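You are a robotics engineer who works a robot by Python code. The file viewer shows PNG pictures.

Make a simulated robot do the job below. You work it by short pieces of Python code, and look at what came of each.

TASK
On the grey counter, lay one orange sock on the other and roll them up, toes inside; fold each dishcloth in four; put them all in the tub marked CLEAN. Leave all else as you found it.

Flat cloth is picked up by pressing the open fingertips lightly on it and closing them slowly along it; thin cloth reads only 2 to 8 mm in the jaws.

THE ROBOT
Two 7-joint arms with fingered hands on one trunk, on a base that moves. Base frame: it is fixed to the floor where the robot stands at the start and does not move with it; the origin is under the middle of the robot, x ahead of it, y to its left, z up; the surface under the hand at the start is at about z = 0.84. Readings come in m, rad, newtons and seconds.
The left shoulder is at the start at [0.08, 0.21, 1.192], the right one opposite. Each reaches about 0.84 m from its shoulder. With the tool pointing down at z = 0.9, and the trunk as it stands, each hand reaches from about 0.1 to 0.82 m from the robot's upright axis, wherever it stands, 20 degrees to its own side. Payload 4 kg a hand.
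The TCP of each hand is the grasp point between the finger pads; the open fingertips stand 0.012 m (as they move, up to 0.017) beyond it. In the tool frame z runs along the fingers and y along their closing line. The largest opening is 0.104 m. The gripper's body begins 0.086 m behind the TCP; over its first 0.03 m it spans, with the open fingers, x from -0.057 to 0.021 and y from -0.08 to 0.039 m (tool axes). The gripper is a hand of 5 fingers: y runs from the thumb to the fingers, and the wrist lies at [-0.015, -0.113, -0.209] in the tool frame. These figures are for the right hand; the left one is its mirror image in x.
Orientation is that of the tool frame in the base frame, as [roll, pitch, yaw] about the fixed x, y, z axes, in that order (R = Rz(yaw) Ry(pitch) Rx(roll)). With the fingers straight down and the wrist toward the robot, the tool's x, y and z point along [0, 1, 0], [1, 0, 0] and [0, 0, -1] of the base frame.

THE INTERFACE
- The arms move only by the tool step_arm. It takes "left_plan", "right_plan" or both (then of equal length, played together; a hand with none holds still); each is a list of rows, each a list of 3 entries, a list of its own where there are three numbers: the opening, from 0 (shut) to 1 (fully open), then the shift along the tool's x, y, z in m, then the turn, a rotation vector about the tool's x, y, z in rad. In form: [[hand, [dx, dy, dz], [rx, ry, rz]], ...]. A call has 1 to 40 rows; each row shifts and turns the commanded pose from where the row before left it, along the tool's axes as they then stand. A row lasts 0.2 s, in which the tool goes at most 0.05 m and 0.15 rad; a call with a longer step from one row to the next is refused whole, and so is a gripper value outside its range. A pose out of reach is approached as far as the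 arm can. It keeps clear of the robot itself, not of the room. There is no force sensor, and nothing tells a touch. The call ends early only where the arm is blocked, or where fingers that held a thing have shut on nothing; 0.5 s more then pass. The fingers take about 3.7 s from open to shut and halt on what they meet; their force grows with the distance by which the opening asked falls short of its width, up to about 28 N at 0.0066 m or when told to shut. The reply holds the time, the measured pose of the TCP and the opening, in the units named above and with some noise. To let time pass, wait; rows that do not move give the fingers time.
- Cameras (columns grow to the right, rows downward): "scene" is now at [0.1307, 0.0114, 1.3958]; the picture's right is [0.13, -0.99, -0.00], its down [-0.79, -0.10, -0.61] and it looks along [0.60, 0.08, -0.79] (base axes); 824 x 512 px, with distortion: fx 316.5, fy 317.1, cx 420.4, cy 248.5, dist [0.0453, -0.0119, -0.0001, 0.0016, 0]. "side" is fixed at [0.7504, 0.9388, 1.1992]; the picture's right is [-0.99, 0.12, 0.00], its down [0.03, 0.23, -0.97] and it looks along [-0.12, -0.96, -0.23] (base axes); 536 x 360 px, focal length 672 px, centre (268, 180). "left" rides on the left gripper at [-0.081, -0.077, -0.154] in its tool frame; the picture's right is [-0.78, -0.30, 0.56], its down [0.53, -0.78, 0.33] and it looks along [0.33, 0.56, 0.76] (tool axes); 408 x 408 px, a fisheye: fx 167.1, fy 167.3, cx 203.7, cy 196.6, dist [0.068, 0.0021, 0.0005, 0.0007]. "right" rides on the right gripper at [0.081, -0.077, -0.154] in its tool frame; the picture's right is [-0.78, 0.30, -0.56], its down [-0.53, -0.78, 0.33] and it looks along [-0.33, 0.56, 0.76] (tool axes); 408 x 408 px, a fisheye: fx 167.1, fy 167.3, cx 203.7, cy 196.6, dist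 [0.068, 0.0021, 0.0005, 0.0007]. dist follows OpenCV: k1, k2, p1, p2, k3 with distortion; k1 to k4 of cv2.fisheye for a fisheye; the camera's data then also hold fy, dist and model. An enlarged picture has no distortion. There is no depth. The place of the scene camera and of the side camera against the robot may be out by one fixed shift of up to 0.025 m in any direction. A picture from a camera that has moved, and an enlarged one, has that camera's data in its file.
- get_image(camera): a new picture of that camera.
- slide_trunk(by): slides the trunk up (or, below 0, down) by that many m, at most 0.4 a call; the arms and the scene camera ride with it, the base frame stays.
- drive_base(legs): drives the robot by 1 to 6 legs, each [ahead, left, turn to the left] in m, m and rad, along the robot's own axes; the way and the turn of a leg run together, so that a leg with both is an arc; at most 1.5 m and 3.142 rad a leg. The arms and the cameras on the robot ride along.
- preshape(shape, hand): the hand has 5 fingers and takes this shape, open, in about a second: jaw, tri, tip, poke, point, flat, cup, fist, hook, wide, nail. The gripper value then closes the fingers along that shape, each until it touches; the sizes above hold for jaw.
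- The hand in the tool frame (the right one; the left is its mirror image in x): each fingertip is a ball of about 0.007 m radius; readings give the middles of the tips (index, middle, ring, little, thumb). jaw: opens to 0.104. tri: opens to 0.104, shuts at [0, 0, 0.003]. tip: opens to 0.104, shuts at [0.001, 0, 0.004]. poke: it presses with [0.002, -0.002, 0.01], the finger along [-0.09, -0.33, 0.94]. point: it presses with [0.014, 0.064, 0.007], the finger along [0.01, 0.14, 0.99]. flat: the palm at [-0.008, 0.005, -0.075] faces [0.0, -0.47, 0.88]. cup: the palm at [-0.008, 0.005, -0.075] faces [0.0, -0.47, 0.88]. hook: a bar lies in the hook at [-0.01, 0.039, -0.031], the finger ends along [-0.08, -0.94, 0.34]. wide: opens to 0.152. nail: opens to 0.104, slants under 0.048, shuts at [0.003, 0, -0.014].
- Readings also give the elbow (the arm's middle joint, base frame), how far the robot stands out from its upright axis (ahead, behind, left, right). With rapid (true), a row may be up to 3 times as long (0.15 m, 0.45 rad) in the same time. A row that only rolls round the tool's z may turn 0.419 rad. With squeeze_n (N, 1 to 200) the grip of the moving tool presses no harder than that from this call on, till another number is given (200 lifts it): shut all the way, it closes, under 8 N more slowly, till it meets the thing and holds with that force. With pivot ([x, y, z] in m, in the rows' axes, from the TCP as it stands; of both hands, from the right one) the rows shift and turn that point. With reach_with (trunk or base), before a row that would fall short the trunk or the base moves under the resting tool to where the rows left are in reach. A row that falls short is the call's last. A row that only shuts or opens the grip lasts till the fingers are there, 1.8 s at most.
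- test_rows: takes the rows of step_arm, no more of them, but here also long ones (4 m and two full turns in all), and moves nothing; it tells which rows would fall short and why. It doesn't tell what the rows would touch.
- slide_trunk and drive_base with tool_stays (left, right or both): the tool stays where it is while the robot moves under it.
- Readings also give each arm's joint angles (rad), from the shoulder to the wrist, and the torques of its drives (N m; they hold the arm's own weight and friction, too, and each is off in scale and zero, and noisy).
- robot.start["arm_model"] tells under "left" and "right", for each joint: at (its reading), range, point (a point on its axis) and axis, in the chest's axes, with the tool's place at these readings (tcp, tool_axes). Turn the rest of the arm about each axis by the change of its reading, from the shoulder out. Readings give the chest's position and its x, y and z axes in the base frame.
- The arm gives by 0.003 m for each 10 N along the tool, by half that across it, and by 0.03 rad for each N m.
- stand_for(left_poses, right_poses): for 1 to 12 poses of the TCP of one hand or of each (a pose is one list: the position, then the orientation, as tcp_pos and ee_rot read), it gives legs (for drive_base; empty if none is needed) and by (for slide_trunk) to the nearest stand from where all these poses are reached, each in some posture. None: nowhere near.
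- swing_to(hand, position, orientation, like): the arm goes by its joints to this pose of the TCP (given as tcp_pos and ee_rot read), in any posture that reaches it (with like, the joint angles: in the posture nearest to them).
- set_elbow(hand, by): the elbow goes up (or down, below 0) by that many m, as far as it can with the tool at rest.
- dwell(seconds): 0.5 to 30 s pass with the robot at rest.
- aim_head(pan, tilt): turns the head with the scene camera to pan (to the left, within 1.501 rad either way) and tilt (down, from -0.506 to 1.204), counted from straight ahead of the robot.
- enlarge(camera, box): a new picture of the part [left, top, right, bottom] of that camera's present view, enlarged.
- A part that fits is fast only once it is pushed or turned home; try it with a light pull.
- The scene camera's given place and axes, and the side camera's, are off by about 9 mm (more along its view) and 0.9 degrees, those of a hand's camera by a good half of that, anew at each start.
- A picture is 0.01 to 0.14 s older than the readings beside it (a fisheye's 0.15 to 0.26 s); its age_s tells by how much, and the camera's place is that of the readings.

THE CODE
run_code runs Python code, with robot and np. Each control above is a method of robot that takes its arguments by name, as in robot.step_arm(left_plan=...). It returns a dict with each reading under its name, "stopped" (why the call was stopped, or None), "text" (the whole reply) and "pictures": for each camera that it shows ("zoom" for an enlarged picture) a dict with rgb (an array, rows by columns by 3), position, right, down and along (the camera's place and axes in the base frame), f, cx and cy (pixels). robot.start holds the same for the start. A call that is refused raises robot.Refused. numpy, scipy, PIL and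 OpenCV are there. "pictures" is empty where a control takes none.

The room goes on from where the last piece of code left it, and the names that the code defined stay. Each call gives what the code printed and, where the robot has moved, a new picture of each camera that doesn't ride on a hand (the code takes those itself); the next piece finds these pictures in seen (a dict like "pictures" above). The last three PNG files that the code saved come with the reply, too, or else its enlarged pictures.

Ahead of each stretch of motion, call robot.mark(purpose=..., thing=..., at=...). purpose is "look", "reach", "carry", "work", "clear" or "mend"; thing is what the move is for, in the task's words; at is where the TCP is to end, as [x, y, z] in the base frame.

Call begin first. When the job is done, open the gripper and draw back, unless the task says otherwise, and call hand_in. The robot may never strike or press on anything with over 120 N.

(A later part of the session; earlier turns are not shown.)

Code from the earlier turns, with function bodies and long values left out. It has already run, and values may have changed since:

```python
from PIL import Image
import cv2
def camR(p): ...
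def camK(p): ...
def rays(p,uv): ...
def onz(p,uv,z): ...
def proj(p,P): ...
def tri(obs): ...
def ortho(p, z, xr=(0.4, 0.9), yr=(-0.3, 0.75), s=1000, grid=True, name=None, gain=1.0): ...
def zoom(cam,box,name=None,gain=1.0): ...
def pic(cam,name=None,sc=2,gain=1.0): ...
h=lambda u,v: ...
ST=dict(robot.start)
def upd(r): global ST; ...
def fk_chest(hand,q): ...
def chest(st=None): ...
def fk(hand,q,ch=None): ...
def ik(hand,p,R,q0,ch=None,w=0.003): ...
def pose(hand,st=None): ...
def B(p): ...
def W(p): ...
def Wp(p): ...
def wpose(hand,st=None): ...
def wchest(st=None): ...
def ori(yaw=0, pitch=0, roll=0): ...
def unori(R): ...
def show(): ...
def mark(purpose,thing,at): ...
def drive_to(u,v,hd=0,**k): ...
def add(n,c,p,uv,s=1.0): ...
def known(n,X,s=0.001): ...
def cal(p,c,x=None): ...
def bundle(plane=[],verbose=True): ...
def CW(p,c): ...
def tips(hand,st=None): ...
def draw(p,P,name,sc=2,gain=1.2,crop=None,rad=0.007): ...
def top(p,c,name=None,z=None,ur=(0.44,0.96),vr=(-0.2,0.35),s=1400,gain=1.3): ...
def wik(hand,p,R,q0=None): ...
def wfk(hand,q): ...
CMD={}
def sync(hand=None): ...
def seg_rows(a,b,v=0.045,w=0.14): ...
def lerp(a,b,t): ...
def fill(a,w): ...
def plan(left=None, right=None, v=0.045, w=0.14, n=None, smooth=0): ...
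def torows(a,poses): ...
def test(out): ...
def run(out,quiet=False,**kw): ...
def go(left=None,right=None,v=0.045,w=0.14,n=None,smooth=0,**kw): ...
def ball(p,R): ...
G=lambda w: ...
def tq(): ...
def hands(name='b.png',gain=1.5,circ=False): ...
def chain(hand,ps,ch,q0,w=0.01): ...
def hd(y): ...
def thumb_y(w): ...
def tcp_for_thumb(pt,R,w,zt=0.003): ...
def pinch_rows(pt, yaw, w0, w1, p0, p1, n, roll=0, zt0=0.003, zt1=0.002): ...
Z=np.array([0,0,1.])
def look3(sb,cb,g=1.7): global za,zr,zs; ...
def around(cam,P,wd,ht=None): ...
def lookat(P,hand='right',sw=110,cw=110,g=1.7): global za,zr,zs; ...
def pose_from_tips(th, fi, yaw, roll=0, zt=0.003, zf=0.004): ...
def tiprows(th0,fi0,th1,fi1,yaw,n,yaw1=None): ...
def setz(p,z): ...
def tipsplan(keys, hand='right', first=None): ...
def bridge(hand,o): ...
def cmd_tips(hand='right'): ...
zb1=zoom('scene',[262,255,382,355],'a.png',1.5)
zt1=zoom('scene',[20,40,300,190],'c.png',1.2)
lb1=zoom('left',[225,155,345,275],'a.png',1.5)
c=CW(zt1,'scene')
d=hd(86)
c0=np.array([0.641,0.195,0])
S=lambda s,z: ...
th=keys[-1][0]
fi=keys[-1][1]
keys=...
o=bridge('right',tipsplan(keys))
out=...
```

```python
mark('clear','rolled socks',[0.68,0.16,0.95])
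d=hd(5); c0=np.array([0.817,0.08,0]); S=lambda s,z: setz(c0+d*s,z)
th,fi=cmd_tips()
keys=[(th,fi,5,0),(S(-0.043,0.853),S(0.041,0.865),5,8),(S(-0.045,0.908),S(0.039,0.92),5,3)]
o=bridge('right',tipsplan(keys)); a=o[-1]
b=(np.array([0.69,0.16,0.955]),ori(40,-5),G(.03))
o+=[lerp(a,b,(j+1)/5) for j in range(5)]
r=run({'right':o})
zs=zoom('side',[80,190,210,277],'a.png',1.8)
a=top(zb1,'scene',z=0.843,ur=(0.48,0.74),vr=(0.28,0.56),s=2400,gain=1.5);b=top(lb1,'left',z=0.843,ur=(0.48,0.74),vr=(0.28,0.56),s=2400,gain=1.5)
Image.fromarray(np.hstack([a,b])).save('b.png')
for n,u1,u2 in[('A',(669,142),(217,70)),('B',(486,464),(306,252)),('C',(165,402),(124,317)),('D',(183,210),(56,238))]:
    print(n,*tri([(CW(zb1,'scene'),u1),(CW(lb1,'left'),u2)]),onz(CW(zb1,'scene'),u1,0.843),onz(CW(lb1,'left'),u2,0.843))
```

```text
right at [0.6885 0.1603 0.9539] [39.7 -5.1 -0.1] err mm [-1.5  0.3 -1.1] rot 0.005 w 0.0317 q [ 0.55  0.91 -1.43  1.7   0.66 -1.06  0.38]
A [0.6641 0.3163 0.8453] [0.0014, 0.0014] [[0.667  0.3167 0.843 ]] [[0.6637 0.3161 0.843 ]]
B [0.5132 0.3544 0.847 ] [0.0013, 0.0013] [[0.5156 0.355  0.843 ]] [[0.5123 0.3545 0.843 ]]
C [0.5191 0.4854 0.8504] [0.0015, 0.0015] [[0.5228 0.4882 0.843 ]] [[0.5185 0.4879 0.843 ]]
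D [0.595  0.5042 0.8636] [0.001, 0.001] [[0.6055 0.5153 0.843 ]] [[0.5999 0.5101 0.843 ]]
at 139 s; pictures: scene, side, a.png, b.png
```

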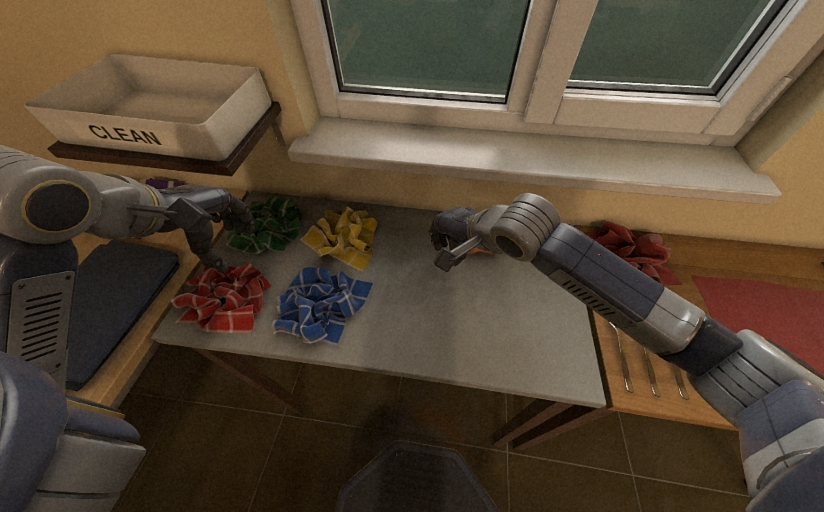

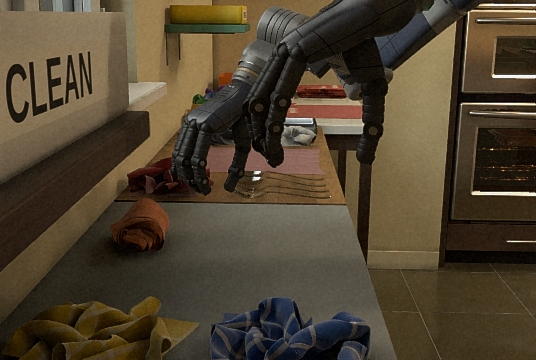

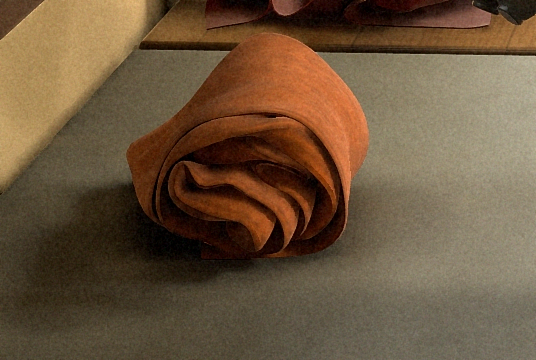

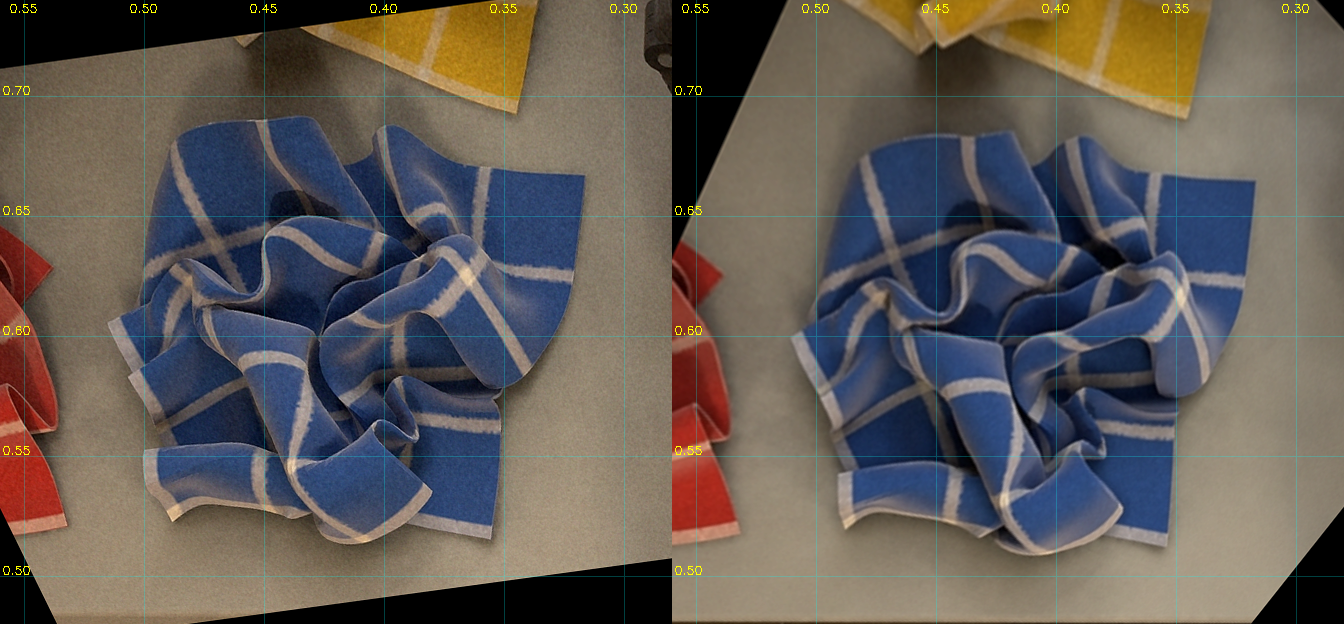

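```python
ZTH,ZFI=0.8468,0.8483
def corner_pose(th,yaw,sep=0.037,dz=0.0):
    th=setz(th,ZTH+dz); return pose_from_tips(th,setz(th+hd(yaw)*sep,ZFI+dz),yaw)
def close_rows(th,yaw,sep=0.037,n=6):
    th=setz(th,ZTH); o=[]
    for i in range(1,n+1):
        s_=sep+(0.0185-sep)*i/n
        o.append(pose_from_tips(th,setz(th+hd(yaw)*s_,ZFI+0.0008*i/n),yaw))
    o.append((o[-1][0],o[-1][1],0)); return o
def capsules(hand,p,R):
    sx=1 if hand=='right' else -1
    f=lambda v: p+R@(np.array(v)*[sx,1,1])
    return [(f([-0.017,0.02,-0.01]),f([-0.017,0.02,-0.09]),0.04),(f([0,-0.01,0]),f([0,-0.05,-0.09]),0.016),(f([-0.017,0.0,-0.1]),f([-0.015,-0.075,-0.16]),0.042),(f([-0.015,-0.075,-0.16]),f([-0.015,-0.113,-0.209]),0.055),(f([0.088,-0.085,-0.165]),f([0.02,-0.1,-0.19]),0.025)]
def hand_gap(L,Rr):
    m=9
    for a,b,r1 in capsules('left',*L[:2]):
        for c,d_,r2 in capsules('right',*Rr[:2]):
            t=np.linspace(0,1,8)[:,None]; D=np.linalg.norm((a+(b-a)*t)[:,None]-(c+(d_-c)*t)[None],axis=2).min()
            m=min(m,D-r1-r2)
    return round(m,3)
thA,yA=np.array([0.649,0.328,0]),92; thB,yB=np.array([0.5245,0.3645,0]),-3
PA=corner_pose(thA,yA);PB=corner_pose(thB,yB); print(PA[0],unori(PA[1]),PB[0],hand_gap(PB,PA))
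mark('reach','blue dishcloth',PA[0])
out=plan(left=[(PB[0]+Z*0.07,PB[1],PB[2]),(PB[0]+Z*0.022,PB[1],PB[2])],right=[(PA[0]+Z*0.06+[0,-0.02,0],PA[1],PA[2]),(PA[0]+Z*0.022,PA[1],PA[2])],n=[8,3],smooth=1)
print(min(hand_gap(a,b) for a,b in zip(out['left'],out['right'])))
t=test(out);print(t)
if t.startswith('every'):
    r=run(out)
def chk(name='a.png',fov=100,gain=1.4,hs=('left','right'),z=0.843):
    ims=[]
    for hn in hs:
        T=tips(hn); c=setz(wpose(hn)[0],z) if z else wpose(hn)[0]
        p=zoom(hn,around(hn,c,fov)); P=np.array([setz(x,z) for x in T[[0,1,4]]]) if z else np.zeros((0,3))
        ims.append(cv2.resize(draw(CW(p,hn),P,None,2,gain),(640,640),interpolation=cv2.INTER_AREA))
    Image.fromarray(np.hstack(ims)).save(name)
chk()
```

```text
[0.6483 0.3468 0.8511] [92.     -3.8688  0.    ] [0.5432 0.3635 0.8511] 0.022
0.022
every row is in reach
left fingertips at the last pose, as now bent (base frame): [[0.625, 0.268, 0.871], [0.628, 0.285, 0.871], [0.631, 0.301, 0.874], [0.635, 0.316, 0.887], [0.554, 0.288, 0.867]]
right fingertips at the last pose, as now bent (base frame): [[0.688, 0.272, 0.871], [0.705, 0.27, 0.87], [0.721, 0.269, 0.874], [0.738, 0.283, 0.888], [0.689, 0.229, 0.87]]
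left at [0.5429 0.3636 0.8729] [-2.8 -4.   0.1] err mm [-0.4  0.  -0.2] rot 0.005 w 0.0205 q [ 1.73  0.92 -2.41  2.16 -0.03 -0.95  1.  ]
right at [0.6483 0.3474 0.8732] [92.  -3.6  0.2] err mm [-0.   0.7  0.1] rot 0.006 w 0.0226 q [-0.13  1.02 -1.31  0.9   1.49 -0.86 -0.82]
at 142 s; pictures: scene, side, a.png
```

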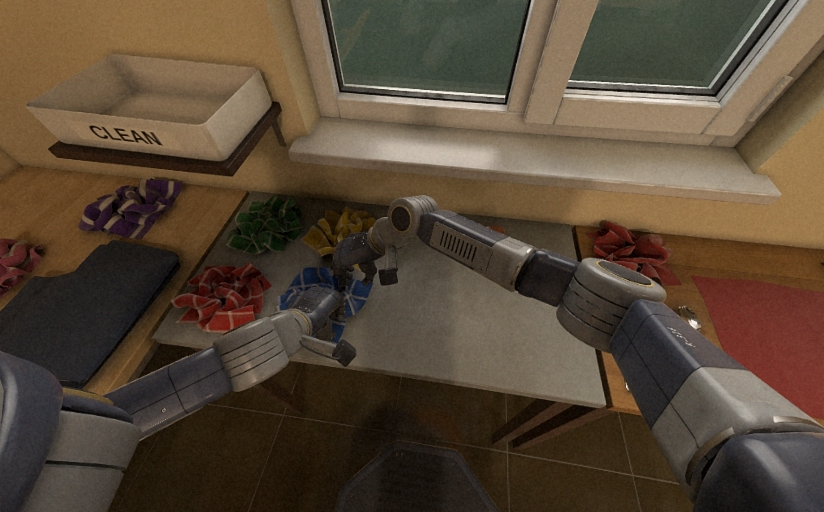

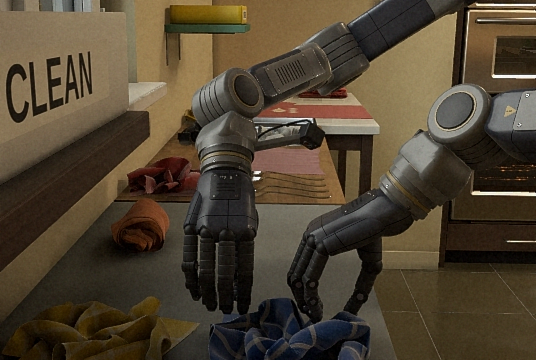

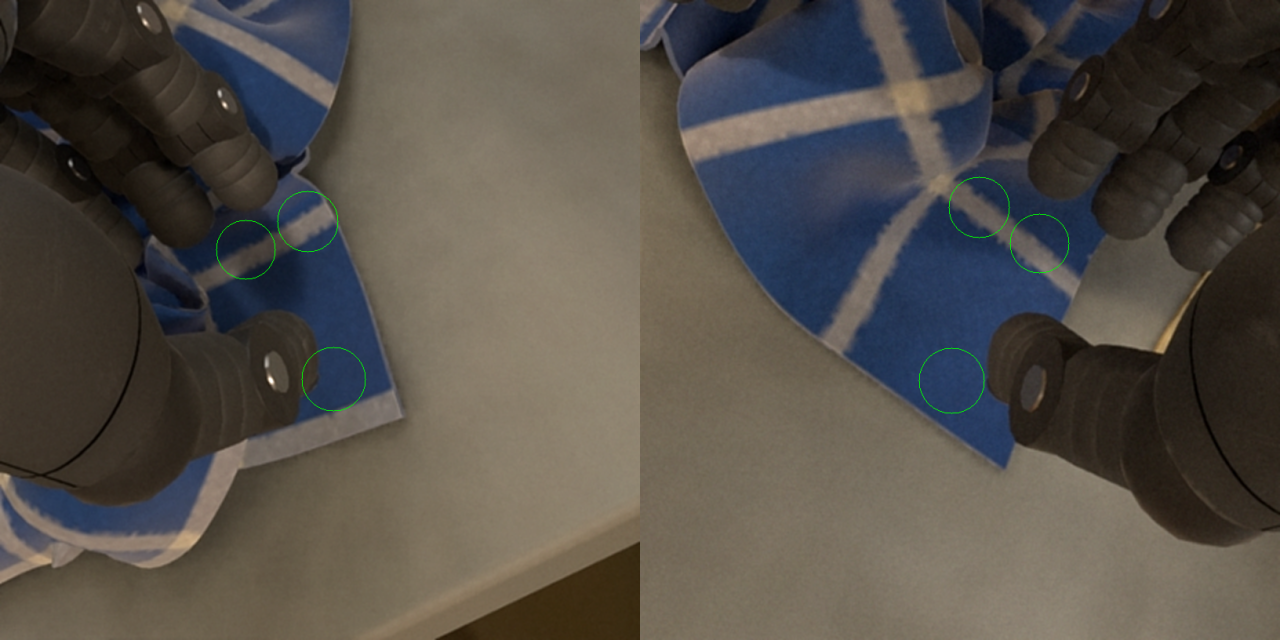

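```python
thB=thB+[-0.002,0,0]; PB=corner_pose(thB,yB)
def pinch(L=None,Rr=None,n=6):
    out={}
    for hn,a in(('left',L),('right',Rr)):
        if a is None: continue
        P=corner_pose(*a); out[hn]=[lerp(CMD[hn],P,t) for t in (0.45,0.8,1.0)]+close_rows(*a,n=n)
    r=run(out,squeeze_n=14)
    for hn in out: print(hn,tips(hn)[[0,1,4]].round(4).tolist())
    return r
r=pinch((thB,yB),(thA,yA))
chk(z=None)
```

```text
left at [0.534  0.3648 0.8517] [-2.9 -8.   0.2] err mm [2.4 0.8 0.2] rot 0.034 w 0.0035 q [ 1.86  0.91 -2.57  2.11 -0.25 -0.81  1.09]
right at [0.648  0.338  0.8526] [91.9 -9.8  0.1] err mm [-0.7  0.8  1.1] rot 0.004 w 0.0046 q [-0.07  0.91 -1.26  0.9   1.55 -0.81 -1.  ]
left [[0.5426, 0.3587, 0.8492], [0.5425, 0.3753, 0.8501], [0.5327, 0.3653, 0.8522]]
right [[0.6422, 0.3474, 0.8511], [0.6578, 0.3473, 0.8508], [0.6481, 0.3326, 0.8489]]
at 145 s; pictures: scene, side, a.png
```

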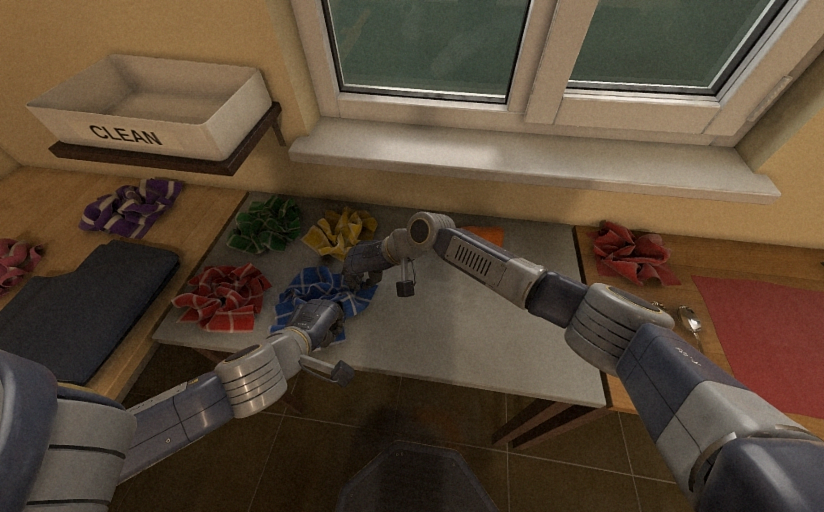

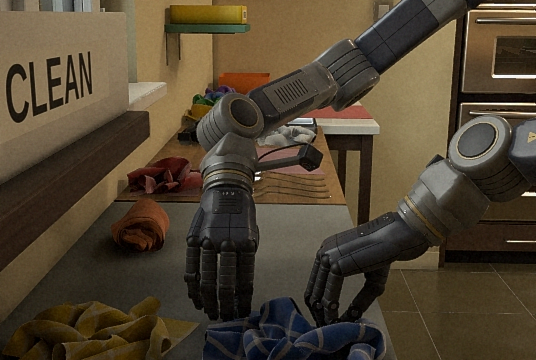

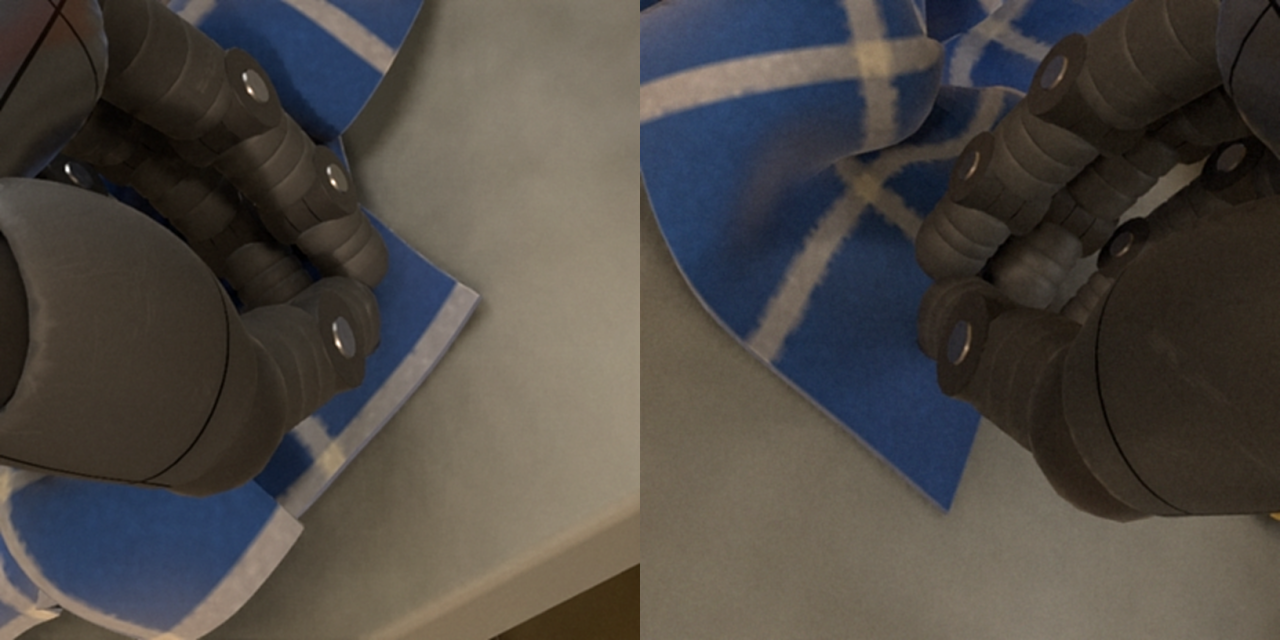

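```python
def topchk(hn,c,name=None,r_=0.06,s=5000,z=0.843,gain=1.5,fov=130,cam=None):
    cam=cam or hn
    p=zoom(cam,around(cam,setz(c,z),fov)); ur=(c[0]-r_,c[0]+r_); vr=(c[1]-r_,c[1]+r_)
    im=top(p,cam,z=z,ur=ur,vr=vr,s=s,gain=gain)
    for T in tips(hn)[[0,1,2,4]]:
        cv2.circle(im,(int((vr[1]-T[1])*s),int((ur[1]-T[0])*s)),int(0.007*s),(0,255,0),1)
    if name: Image.fromarray(im).save(name)
    return im
Image.fromarray(np.hstack([topchk('left',[0.535,0.365,0]),topchk('right',[0.648,0.338,0])])).save('a.png')
zs=zoom('side',[180,270,290,345],'b.png',2.2)
tq()
print(ST['left_fingertips'],ST['right_fingertips'])
```

```text
tq L [-0.06, 4.4, 2.4, 5.25, -0.56, 0.41, 0.05] R [0.78, 12.02, 2.63, 3.32, 0.16, 0.19, -0.04]
[[-0.0057, 0.0085, 0.0037], [0.0109, 0.0077, 0.0027], [0.0283, 0.0051, 0.0002], [0.0426, 0.0081, -0.0122], [0.0005, -0.0012, -0.0007]] [[0.0054, 0.0092, 0.0031], [-0.0101, 0.0086, 0.0033], [-0.0279, 0.0086, -0.0001], [-0.0432, 0.0114, -0.0122], [0.0, -0.0059, 0.0027]]
at 145 s; pictures: a.png, b.png
```

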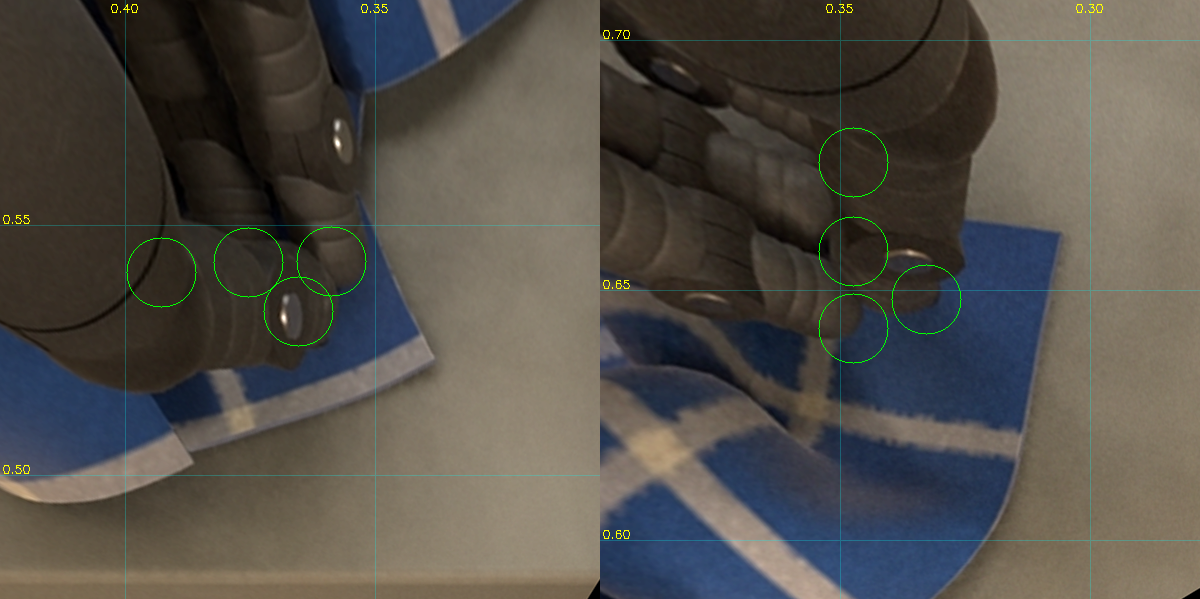

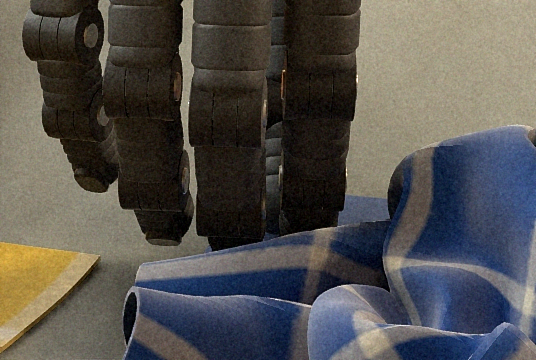

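```python
def level_pose(th,yaw,sep=0.042,press=0.004,dz=0.0):
    z=0.8488-press+dz; th=setz(th,z); return pose_from_tips(th,setz(th+hd(yaw)*sep,z),yaw,zt=0.003,zf=0.0038)
def level_close(P,n=8):
    o=[(P[0],P[1],P[2]*(1-(i+1)/n)) for i in range(n)]; return o+[o[-1]]
PA=level_pose([0.650,0.318,0],110); PB=level_pose([0.530,0.357,0],14)
print(PA[0],unori(PA[1]),PB[0],hand_gap(PB,PA))
mark('mend','blue dishcloth',PA[0])
out=plan(left=[(CMD['left'][0]+Z*0.010,None,0.05),(PB[0]+Z*0.016,PB[1],PB[2]),(PB[0]+Z*0.004,None,None),PB],right=[(CMD['right'][0]+Z*0.010,None,0.05),(PA[0]+Z*0.016,PA[1],PA[2]),(PA[0]+Z*0.004,None,None),PA],n=[1,5,2,1])
t=test(out);print(t)
r=run(out,squeeze_n=200)
for hn in('left','right'): print(hn,tips(hn)[[0,1,4]].round(4).tolist(),ST[hn+'_fingertips'])
tq()
chk(z=None)
```

```text
[0.6427 0.3381 0.8482] [110.      -1.0913   0.    ] [0.5508 0.3622 0.8482] 0.008
every row is in reach
left fingertips at the last pose, as now bent (base frame): [[0.609, 0.274, 0.845], [0.606, 0.291, 0.845], [0.602, 0.307, 0.848], [0.604, 0.322, 0.86], [0.599, 0.279, 0.848]]
right fingertips at the last pose, as now bent (base frame): [[0.677, 0.25, 0.844], [0.693, 0.253, 0.844], [0.71, 0.257, 0.848], [0.724, 0.262, 0.86], [0.686, 0.236, 0.846]]
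left at [0.5548 0.3628 0.8538] [14.1 -0.1  0.2] err mm [4.  0.6 5.6] rot 0.018 w 0.0262 q [ 1.57  0.77 -2.32  2.07 -0.07 -1.24  1.24]
right at [0.6421 0.339  0.8525] [110.   -0.8  -0.1] err mm [-0.5  0.9  4.3] rot 0.006 w 0.0278 q [-0.27  1.05 -1.23  0.63  1.64 -1.06 -1.28]
left [[0.5747, 0.3615, 0.8494], [0.5714, 0.3789, 0.8501], [0.5344, 0.3579, 0.8501]] [[-0.0061, 0.019, 0.0044], [0.0116, 0.02, 0.0038], [0.028, 0.0214, 0.0004], [0.0433, 0.0231, -0.0121], [0.0002, -0.021, 0.0037]]
right [[0.63, 0.3555, 0.8488], [0.6456, 0.3614, 0.8488], [0.6494, 0.3185, 0.8491]] [[0.0058, 0.0196, 0.004], [-0.0109, 0.0198, 0.004], [-0.0276, 0.0211, 0.0004], [-0.044, 0.0229, -0.0116], [0.0002, -0.0218, 0.0031]]
tq L [-0.2, 4.3, -0.63, 2.0, 0.94, -0.22, -0.08] R [0.02, 10.28, 1.15, 2.5, 0.16, 0.41, -0.03]
at 148 s; pictures: scene, side, a.png
```

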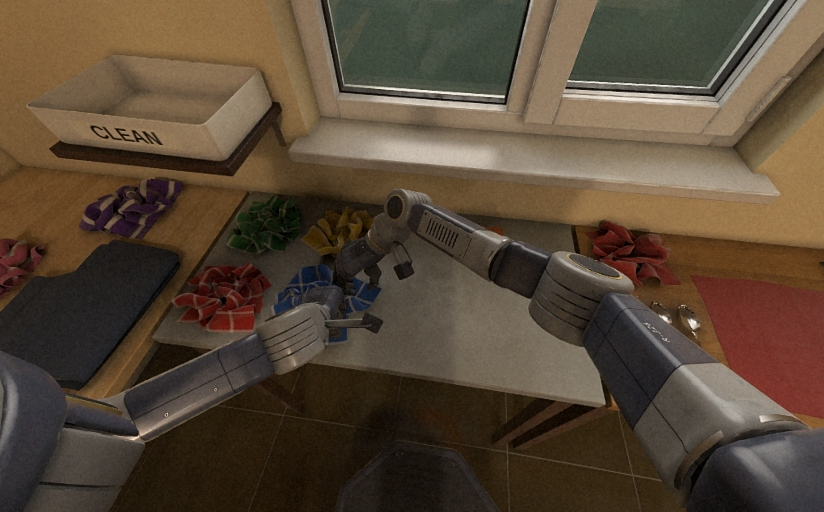

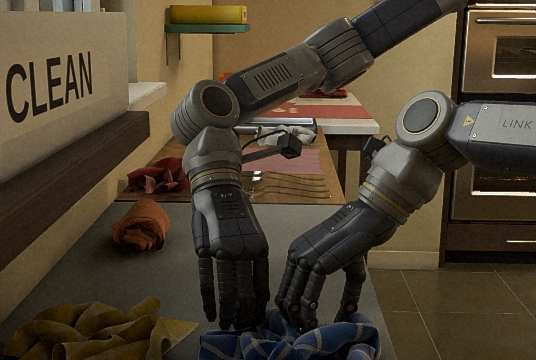

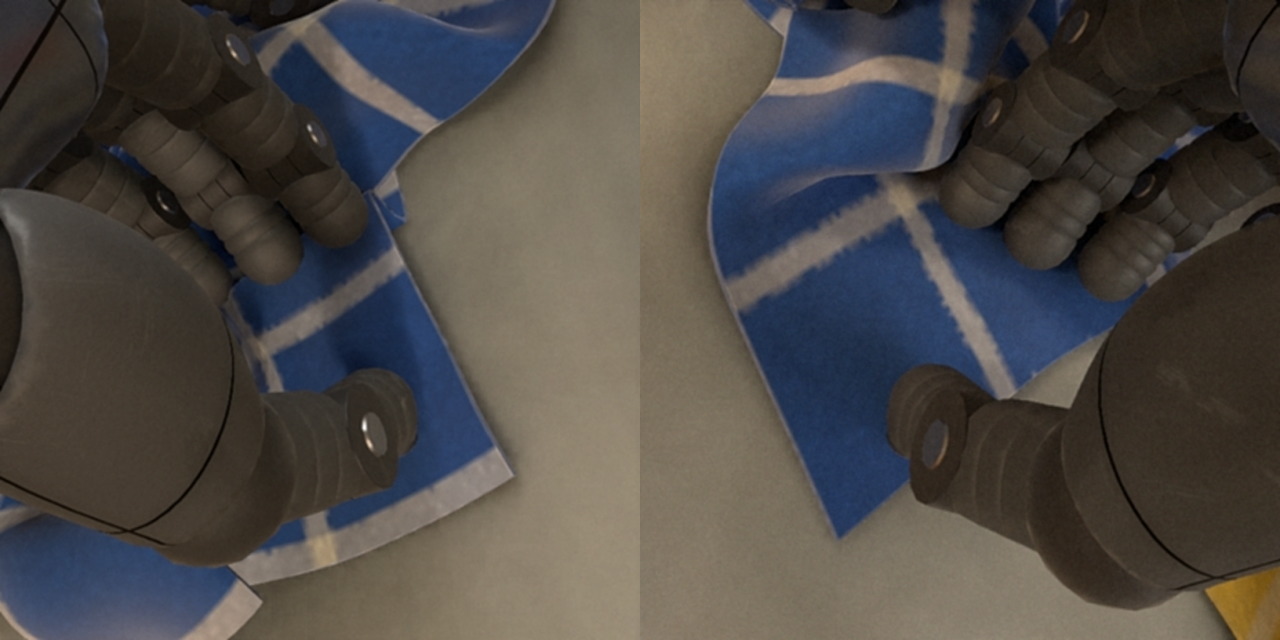

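```python
r=go(left=[(None,None,G(0.012))],right=[(None,None,G(0.012))],n=[6])
for hn in('left','right'): print(hn,tips(hn)[[0,1,4]].round(4).tolist(),ST[hn+'_fingertips'])
chk(z=None,fov=90)
```

```text
left at [0.5543 0.3624 0.8528] [14.   0.3  0.2] err mm [3.5 0.2 4.6] rot 0.025 w 0.0106 q [ 1.57  0.77 -2.31  2.07 -0.06 -1.24  1.24]
right at [0.6419 0.3395 0.8514] [110.1  -1.3  -0.1] err mm [-0.8  1.4  3.2] rot 0.004 w 0.0091 q [-0.27  1.04 -1.23  0.63  1.65 -1.06 -1.29]
left [[0.5653, 0.3594, 0.8498], [0.5598, 0.3752, 0.8509], [0.5511, 0.3597, 0.8534]] [[-0.0056, 0.01, 0.0029], [0.0111, 0.0085, 0.0019], [0.0274, 0.0091, -0.0004], [0.0418, 0.0114, -0.0119], [-0.0018, -0.0037, -0.0006]]
right [[0.6326, 0.3474, 0.8487], [0.648, 0.3543, 0.8496], [0.6439, 0.3325, 0.8504]] [[0.006, 0.0105, 0.0029], [-0.0108, 0.0118, 0.0021], [-0.0282, 0.0118, 0.0005], [-0.0433, 0.0155, -0.0118], [0.0005, -0.0073, 0.0008]]
at 150 s; pictures: scene, side, a.png
```

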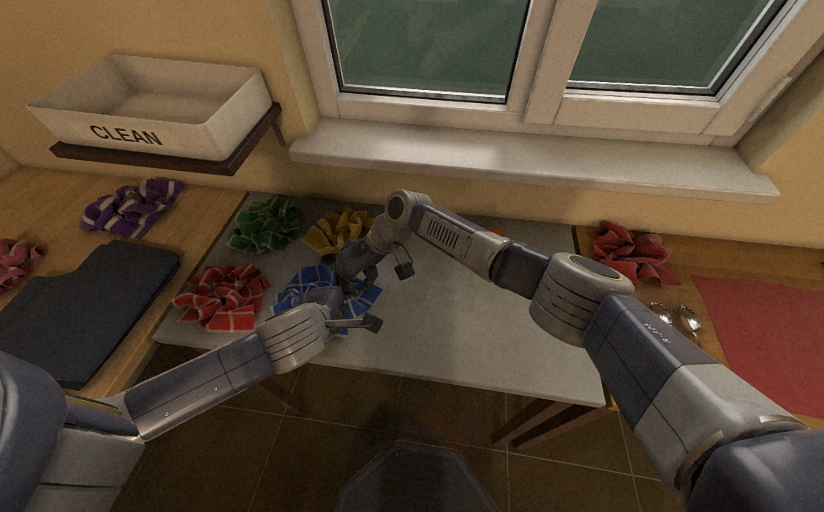

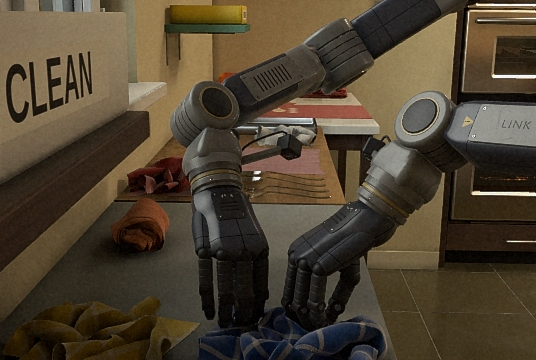

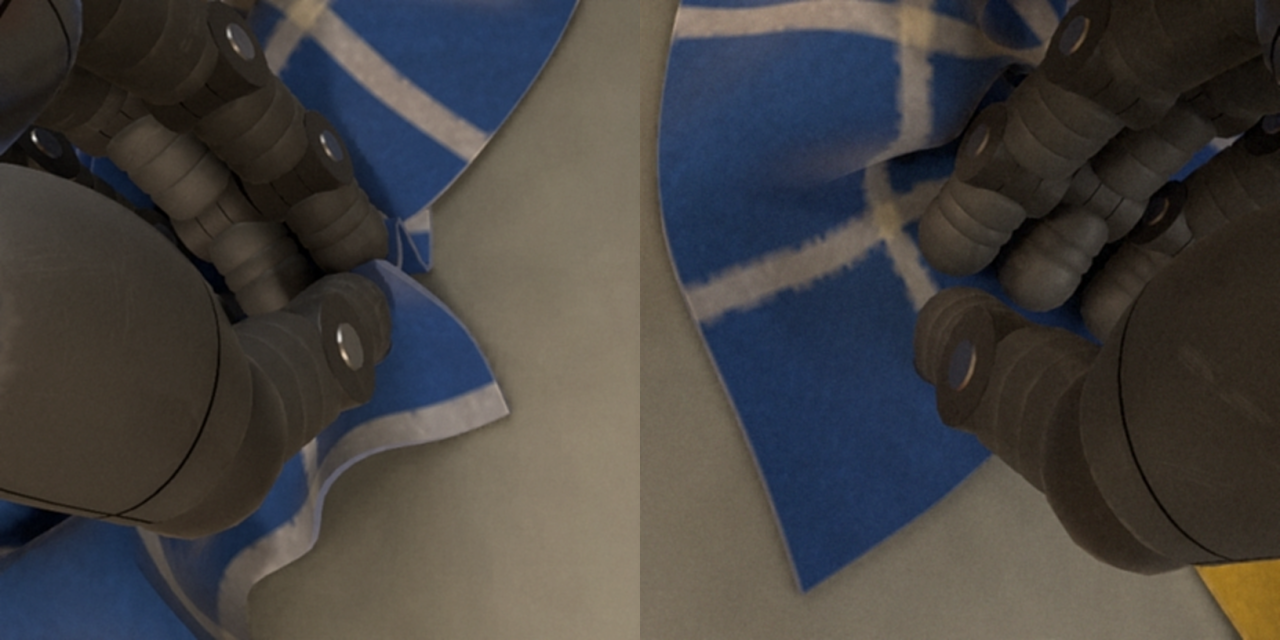

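```python
r=go(left=[(CMD['left'][0]+Z*0.002,None,0),(CMD['left'][0]+Z*0.004,None,0)],right=[(CMD['right'][0]+Z*0.012,None,G(0.014)),(CMD['right'][0]+Z*0.022+hd(110)*-0.008,None,G(0.045))],n=[2,6])
for hn in('left','right'): print(hn,tips(hn)[[0,1,4]].round(4).tolist(),ST[hn+'_fingertips'])
chk(z=None,fov=110)
Image.fromarray(np.hstack([topchk('left',[0.545,0.365,0]),topchk('right',[0.64,0.33,0])])).save('b.png')
```

```text
left at [0.5544 0.363  0.8536] [14.1  0.6  0.3] err mm [3.6 0.8 1.4] rot 0.03 w 0.0011 q [ 1.57  0.77 -2.31  2.07 -0.05 -1.25  1.23]
right at [0.6442 0.3303 0.8692] [110.1  -1.    0. ] err mm [-1.2 -0.4 -1. ] rot 0.002 w 0.043 q [-0.22  1.06 -1.23  0.72  1.62 -1.1  -1.24]
left [[0.5613, 0.3552, 0.8505], [0.5598, 0.3761, 0.8497], [0.5554, 0.3651, 0.8549]] [[-0.0093, 0.0048, 0.003], [0.0113, 0.0085, 0.0039], [0.0284, 0.0029, 0.0015], [0.0429, 0.0042, -0.0131], [0.0018, 0.0015, -0.0013]]
right [[0.628, 0.3559, 0.8656], [0.6443, 0.363, 0.8661], [0.6544, 0.3023, 0.8652]] [[0.0064, 0.0296, 0.0041], [-0.0113, 0.0307, 0.0036], [-0.0279, 0.0299, 0.0013], [-0.043, 0.0318, -0.0124], [0.0001, -0.0298, 0.0035]]
at 153 s; pictures: scene, side, a.png, b.png
```

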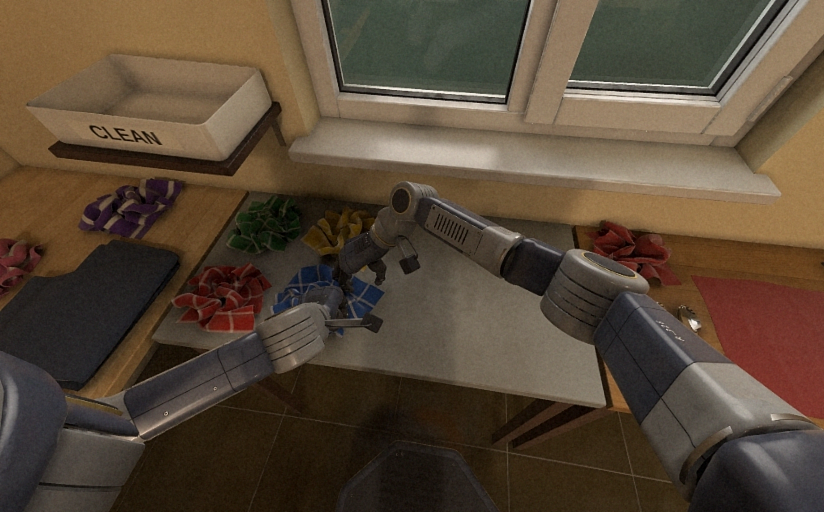

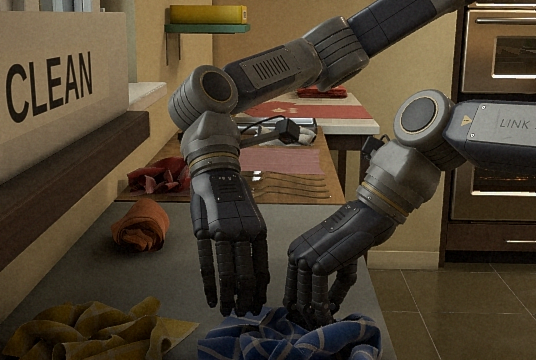

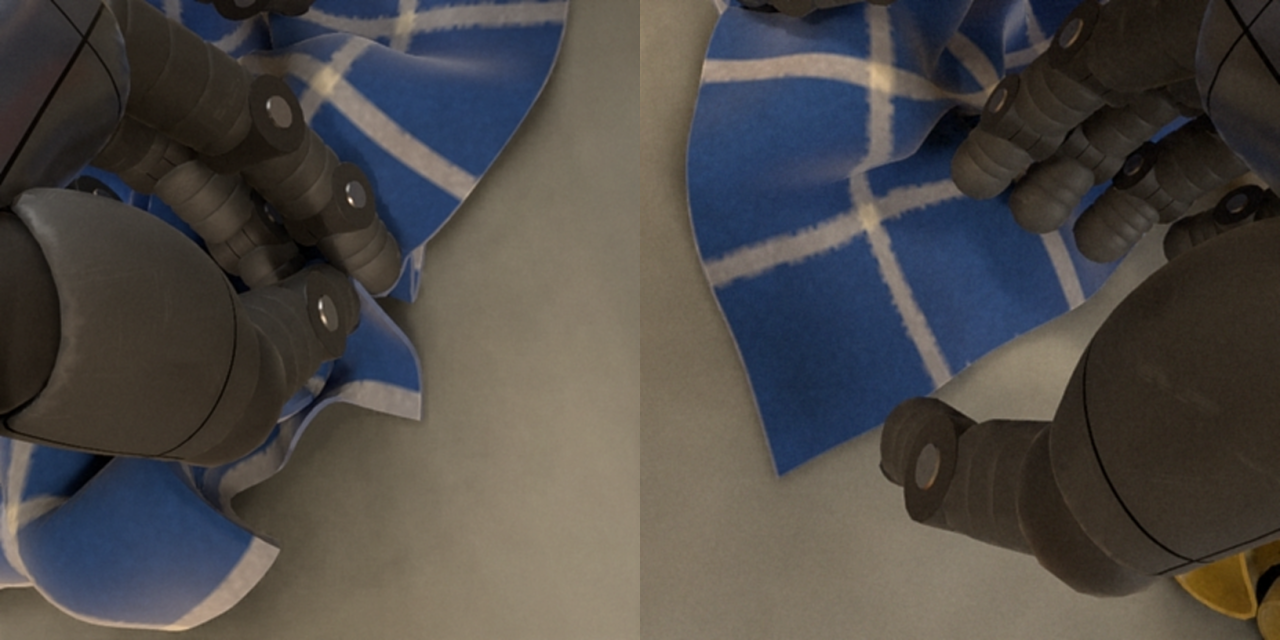

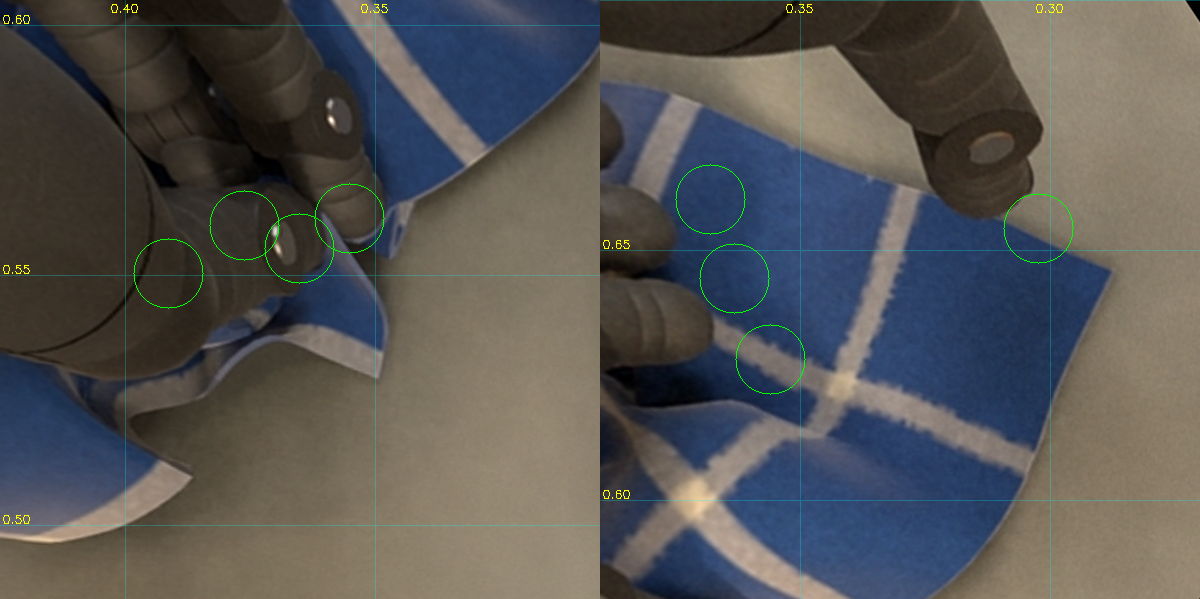

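```python
def flat_pose(c,yaw,sep,zth=0.8452,zfi=0.8468):
    c=np.array(c,float); return pose_from_tips(setz(c-hd(yaw)*sep/2,zth),setz(c+hd(yaw)*sep/2,zfi),yaw,zt=0.0032,zf=0.004)
yA=80; cA=np.array([0.637,0.303,0])+hd(yA)*0.029
P=flat_pose(cA,yA,0.058); print(P[0],unori(P[1]),hand_gap(CMD['left'],P))
out=plan(right=[(P[0]+Z*0.014,P[1],P[2]),(P[0]+Z*0.005,None,None),P],n=[4,1,1])
out['right']+=[flat_pose(cA,yA,s_) for s_ in np.linspace(0.055,0.040,6)]
r=run(out)
print(tips('right')[[0,1,4]].round(4).tolist(),ST['right_fingertips'])
chk(z=None,fov=100,hs=['right'])
```

```text
[0.6421 0.3319 0.8496] [80.     -2.3702  0.    ] 0.003
right at [0.6415 0.3335 0.853 ] [79.9 -3.5  0. ] err mm [-0.5  1.7  3.4] rot 0.003 w 0.0254 q [-0.04  0.96 -1.42  1.05  1.25 -0.72 -0.45]
[[0.6389, 0.3549, 0.8505], [0.6569, 0.3517, 0.8505], [0.6384, 0.3161, 0.8499]] [[0.0064, 0.0204, 0.0038], [-0.0119, 0.0204, 0.0038], [-0.0284, 0.0204, 0.001], [-0.0426, 0.022, -0.0131], [0.0, -0.0178, 0.002]]
at 156 s; pictures: scene, side, a.png
```

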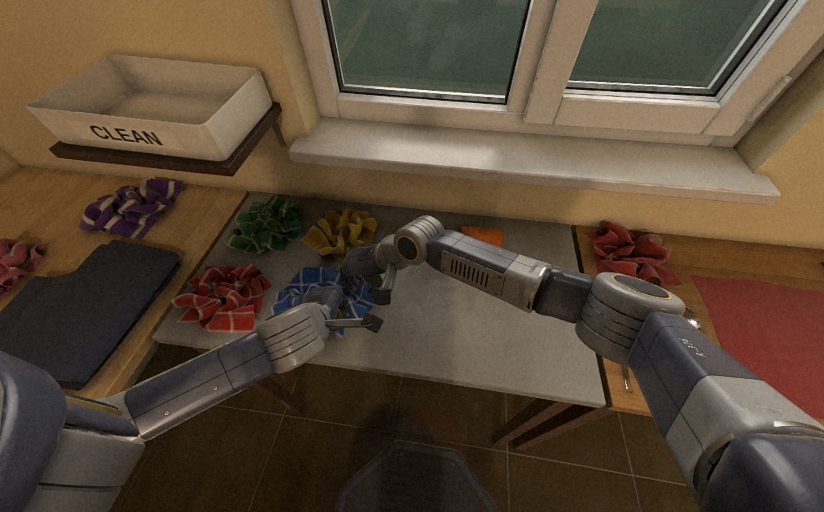

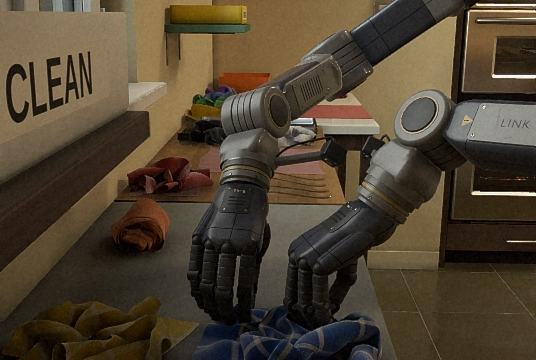

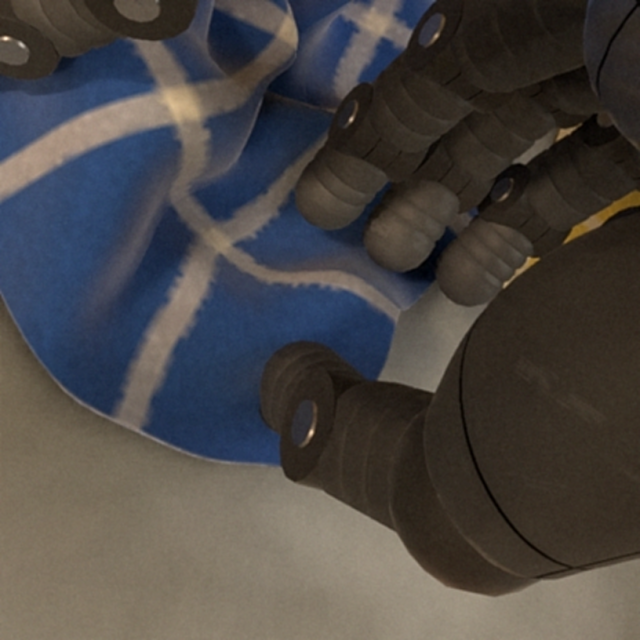

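```python
o=[flat_pose(cA,yA,s_,zth=0.8455,zfi=0.8466) for s_ in np.linspace(0.037,0.019,6)]
o.append((o[-1][0]+Z*0.002,o[-1][1],0))
r=run({'right':o})
print(tips('right')[[0,1,4]].round(4).tolist(),ST['right_fingertips'])
chk(z=None,fov=100)
```

```text
right at [0.6411 0.3321 0.8511] [79.8 -5.8 -0.3] err mm [-0.9  0.4 -0.6] rot 0.007 w 0.0062 q [-0.    0.92 -1.42  1.08  1.25 -0.69 -0.48]
[[0.6337, 0.3444, 0.8485], [0.6538, 0.3392, 0.8486], [0.6406, 0.3336, 0.8536]] [[0.0095, 0.0104, 0.0036], [-0.0112, 0.0089, 0.0035], [-0.028, 0.0062, 0.0003], [-0.0435, 0.0082, -0.0122], [0.0008, 0.0016, -0.0024]]
at 158 s; pictures: scene, side, a.png
```

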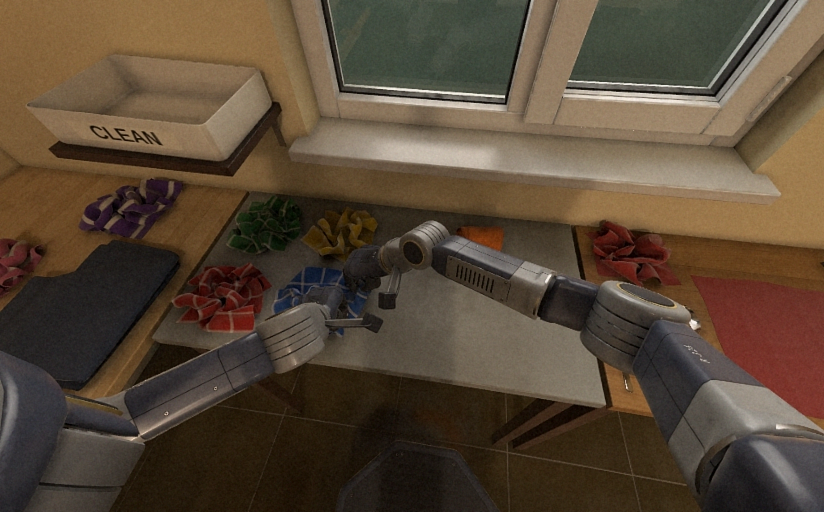

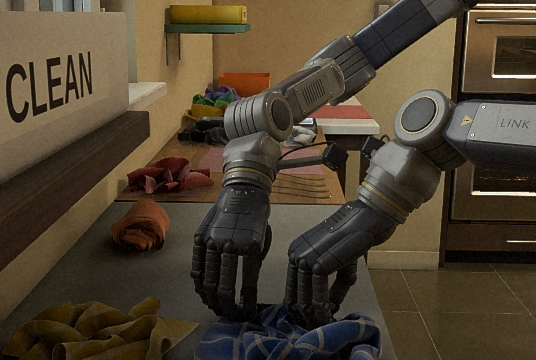

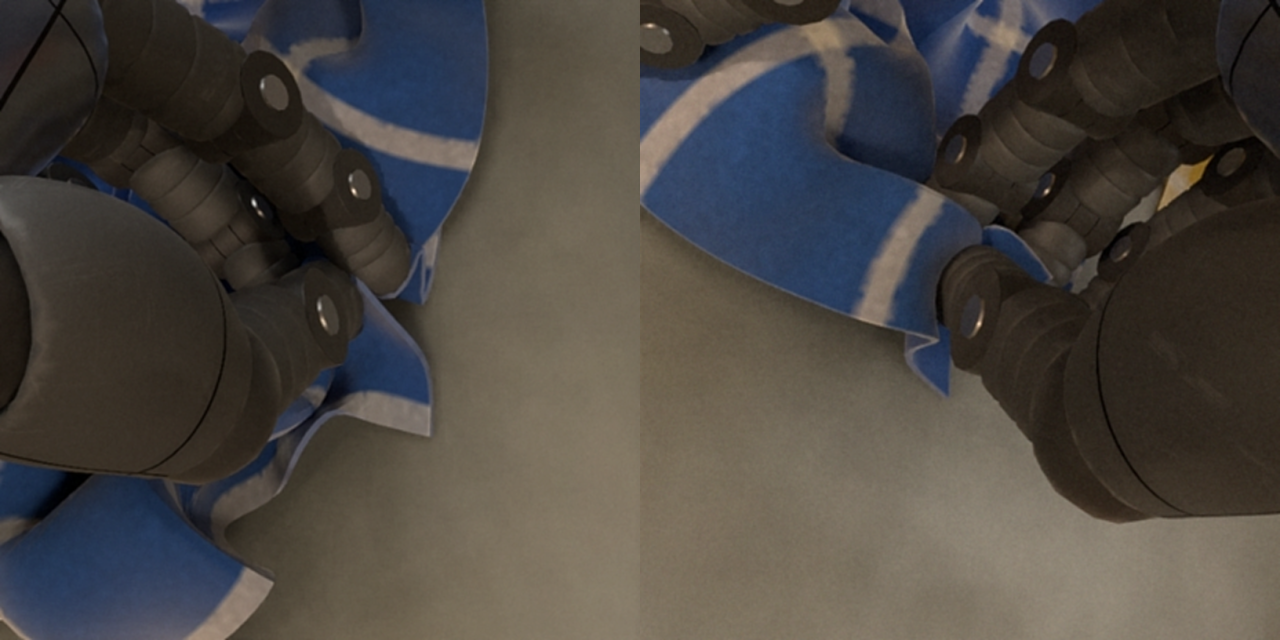

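```python
mark('work','blue dishcloth',[0.57,0.2,1.1])
out=plan(left=[([0.554,0.362,0.89],ori(8,0),None),([0.555,0.345,0.98],ori(-15,-5),None),([0.57,0.285,1.11],ori(-40,-12),None)],
         right=[([0.641,0.315,0.89],ori(78,-5),None),([0.625,0.215,0.98],ori(55,-8),None),([0.57,0.115,1.11],ori(25,-12),None)],n=[2,4,5],smooth=1)
print([hand_gap(a,b) for a,b in zip(out['left'],out['right'])])
t=test(out);print(t)
if t.startswith('every'): r=run(out)
pl=pic('left');pr=pic('right'); Image.fromarray(np.hstack([draw(pl,[],None,2,1.3) if False else cv2.resize(pl['rgb'],None,fx=1.7,fy=1.7),cv2.resize(pr['rgb'],None,fx=1.7,fy=1.7)])).save('a.png')
def both(name='a.png',g=1.3,sc=1.7):
    global pl,pr
    pl=pic('left');pr=pic('right'); Image.fromarray(np.clip(np.hstack([cv2.resize(p['rgb'],None,fx=sc,fy=sc,interpolation=cv2.INTER_CUBIC) for p in(pl,pr)])*float(g),0,255).astype(np.uint8)).save(name)
```

```text
[np.float64(0.005), np.float64(0.01), np.float64(0.021), np.float64(0.036), np.float64(0.053), np.float64(0.067), np.float64(0.074), np.float64(0.078), np.float64(0.083), np.float64(0.09), np.float64(0.098)]
every row is in reach
left fingertips at the last pose, as now bent (base frame): [[0.612, 0.187, 1.107], [0.631, 0.199, 1.106], [0.639, 0.214, 1.108], [0.649, 0.225, 1.12], [0.617, 0.198, 1.11]]
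right fingertips at the last pose, as now bent (base frame): [[0.588, 0.043, 1.108], [0.592, 0.024, 1.108], [0.592, 0.007, 1.11], [0.596, -0.007, 1.123], [0.58, 0.032, 1.111]]
left at [0.5812 0.2848 1.1091] [-39.9 -10.4  -1.1] err mm [11.2 -0.2 -0.9] rot 0.034 w 0.0003 q [ 1.26  1.43 -1.39  2.29  1.32 -1.01  0.37]
right at [0.5689 0.1147 1.1089] [ 25.  -12.1   0.1] err mm [-1.1 -0.3 -1.1] rot 0.003 w 0.0 q [ 0.56  1.04 -1.21  2.37  0.6  -1.74  0.9 ]
at 161 s; pictures: scene, side, a.png
```

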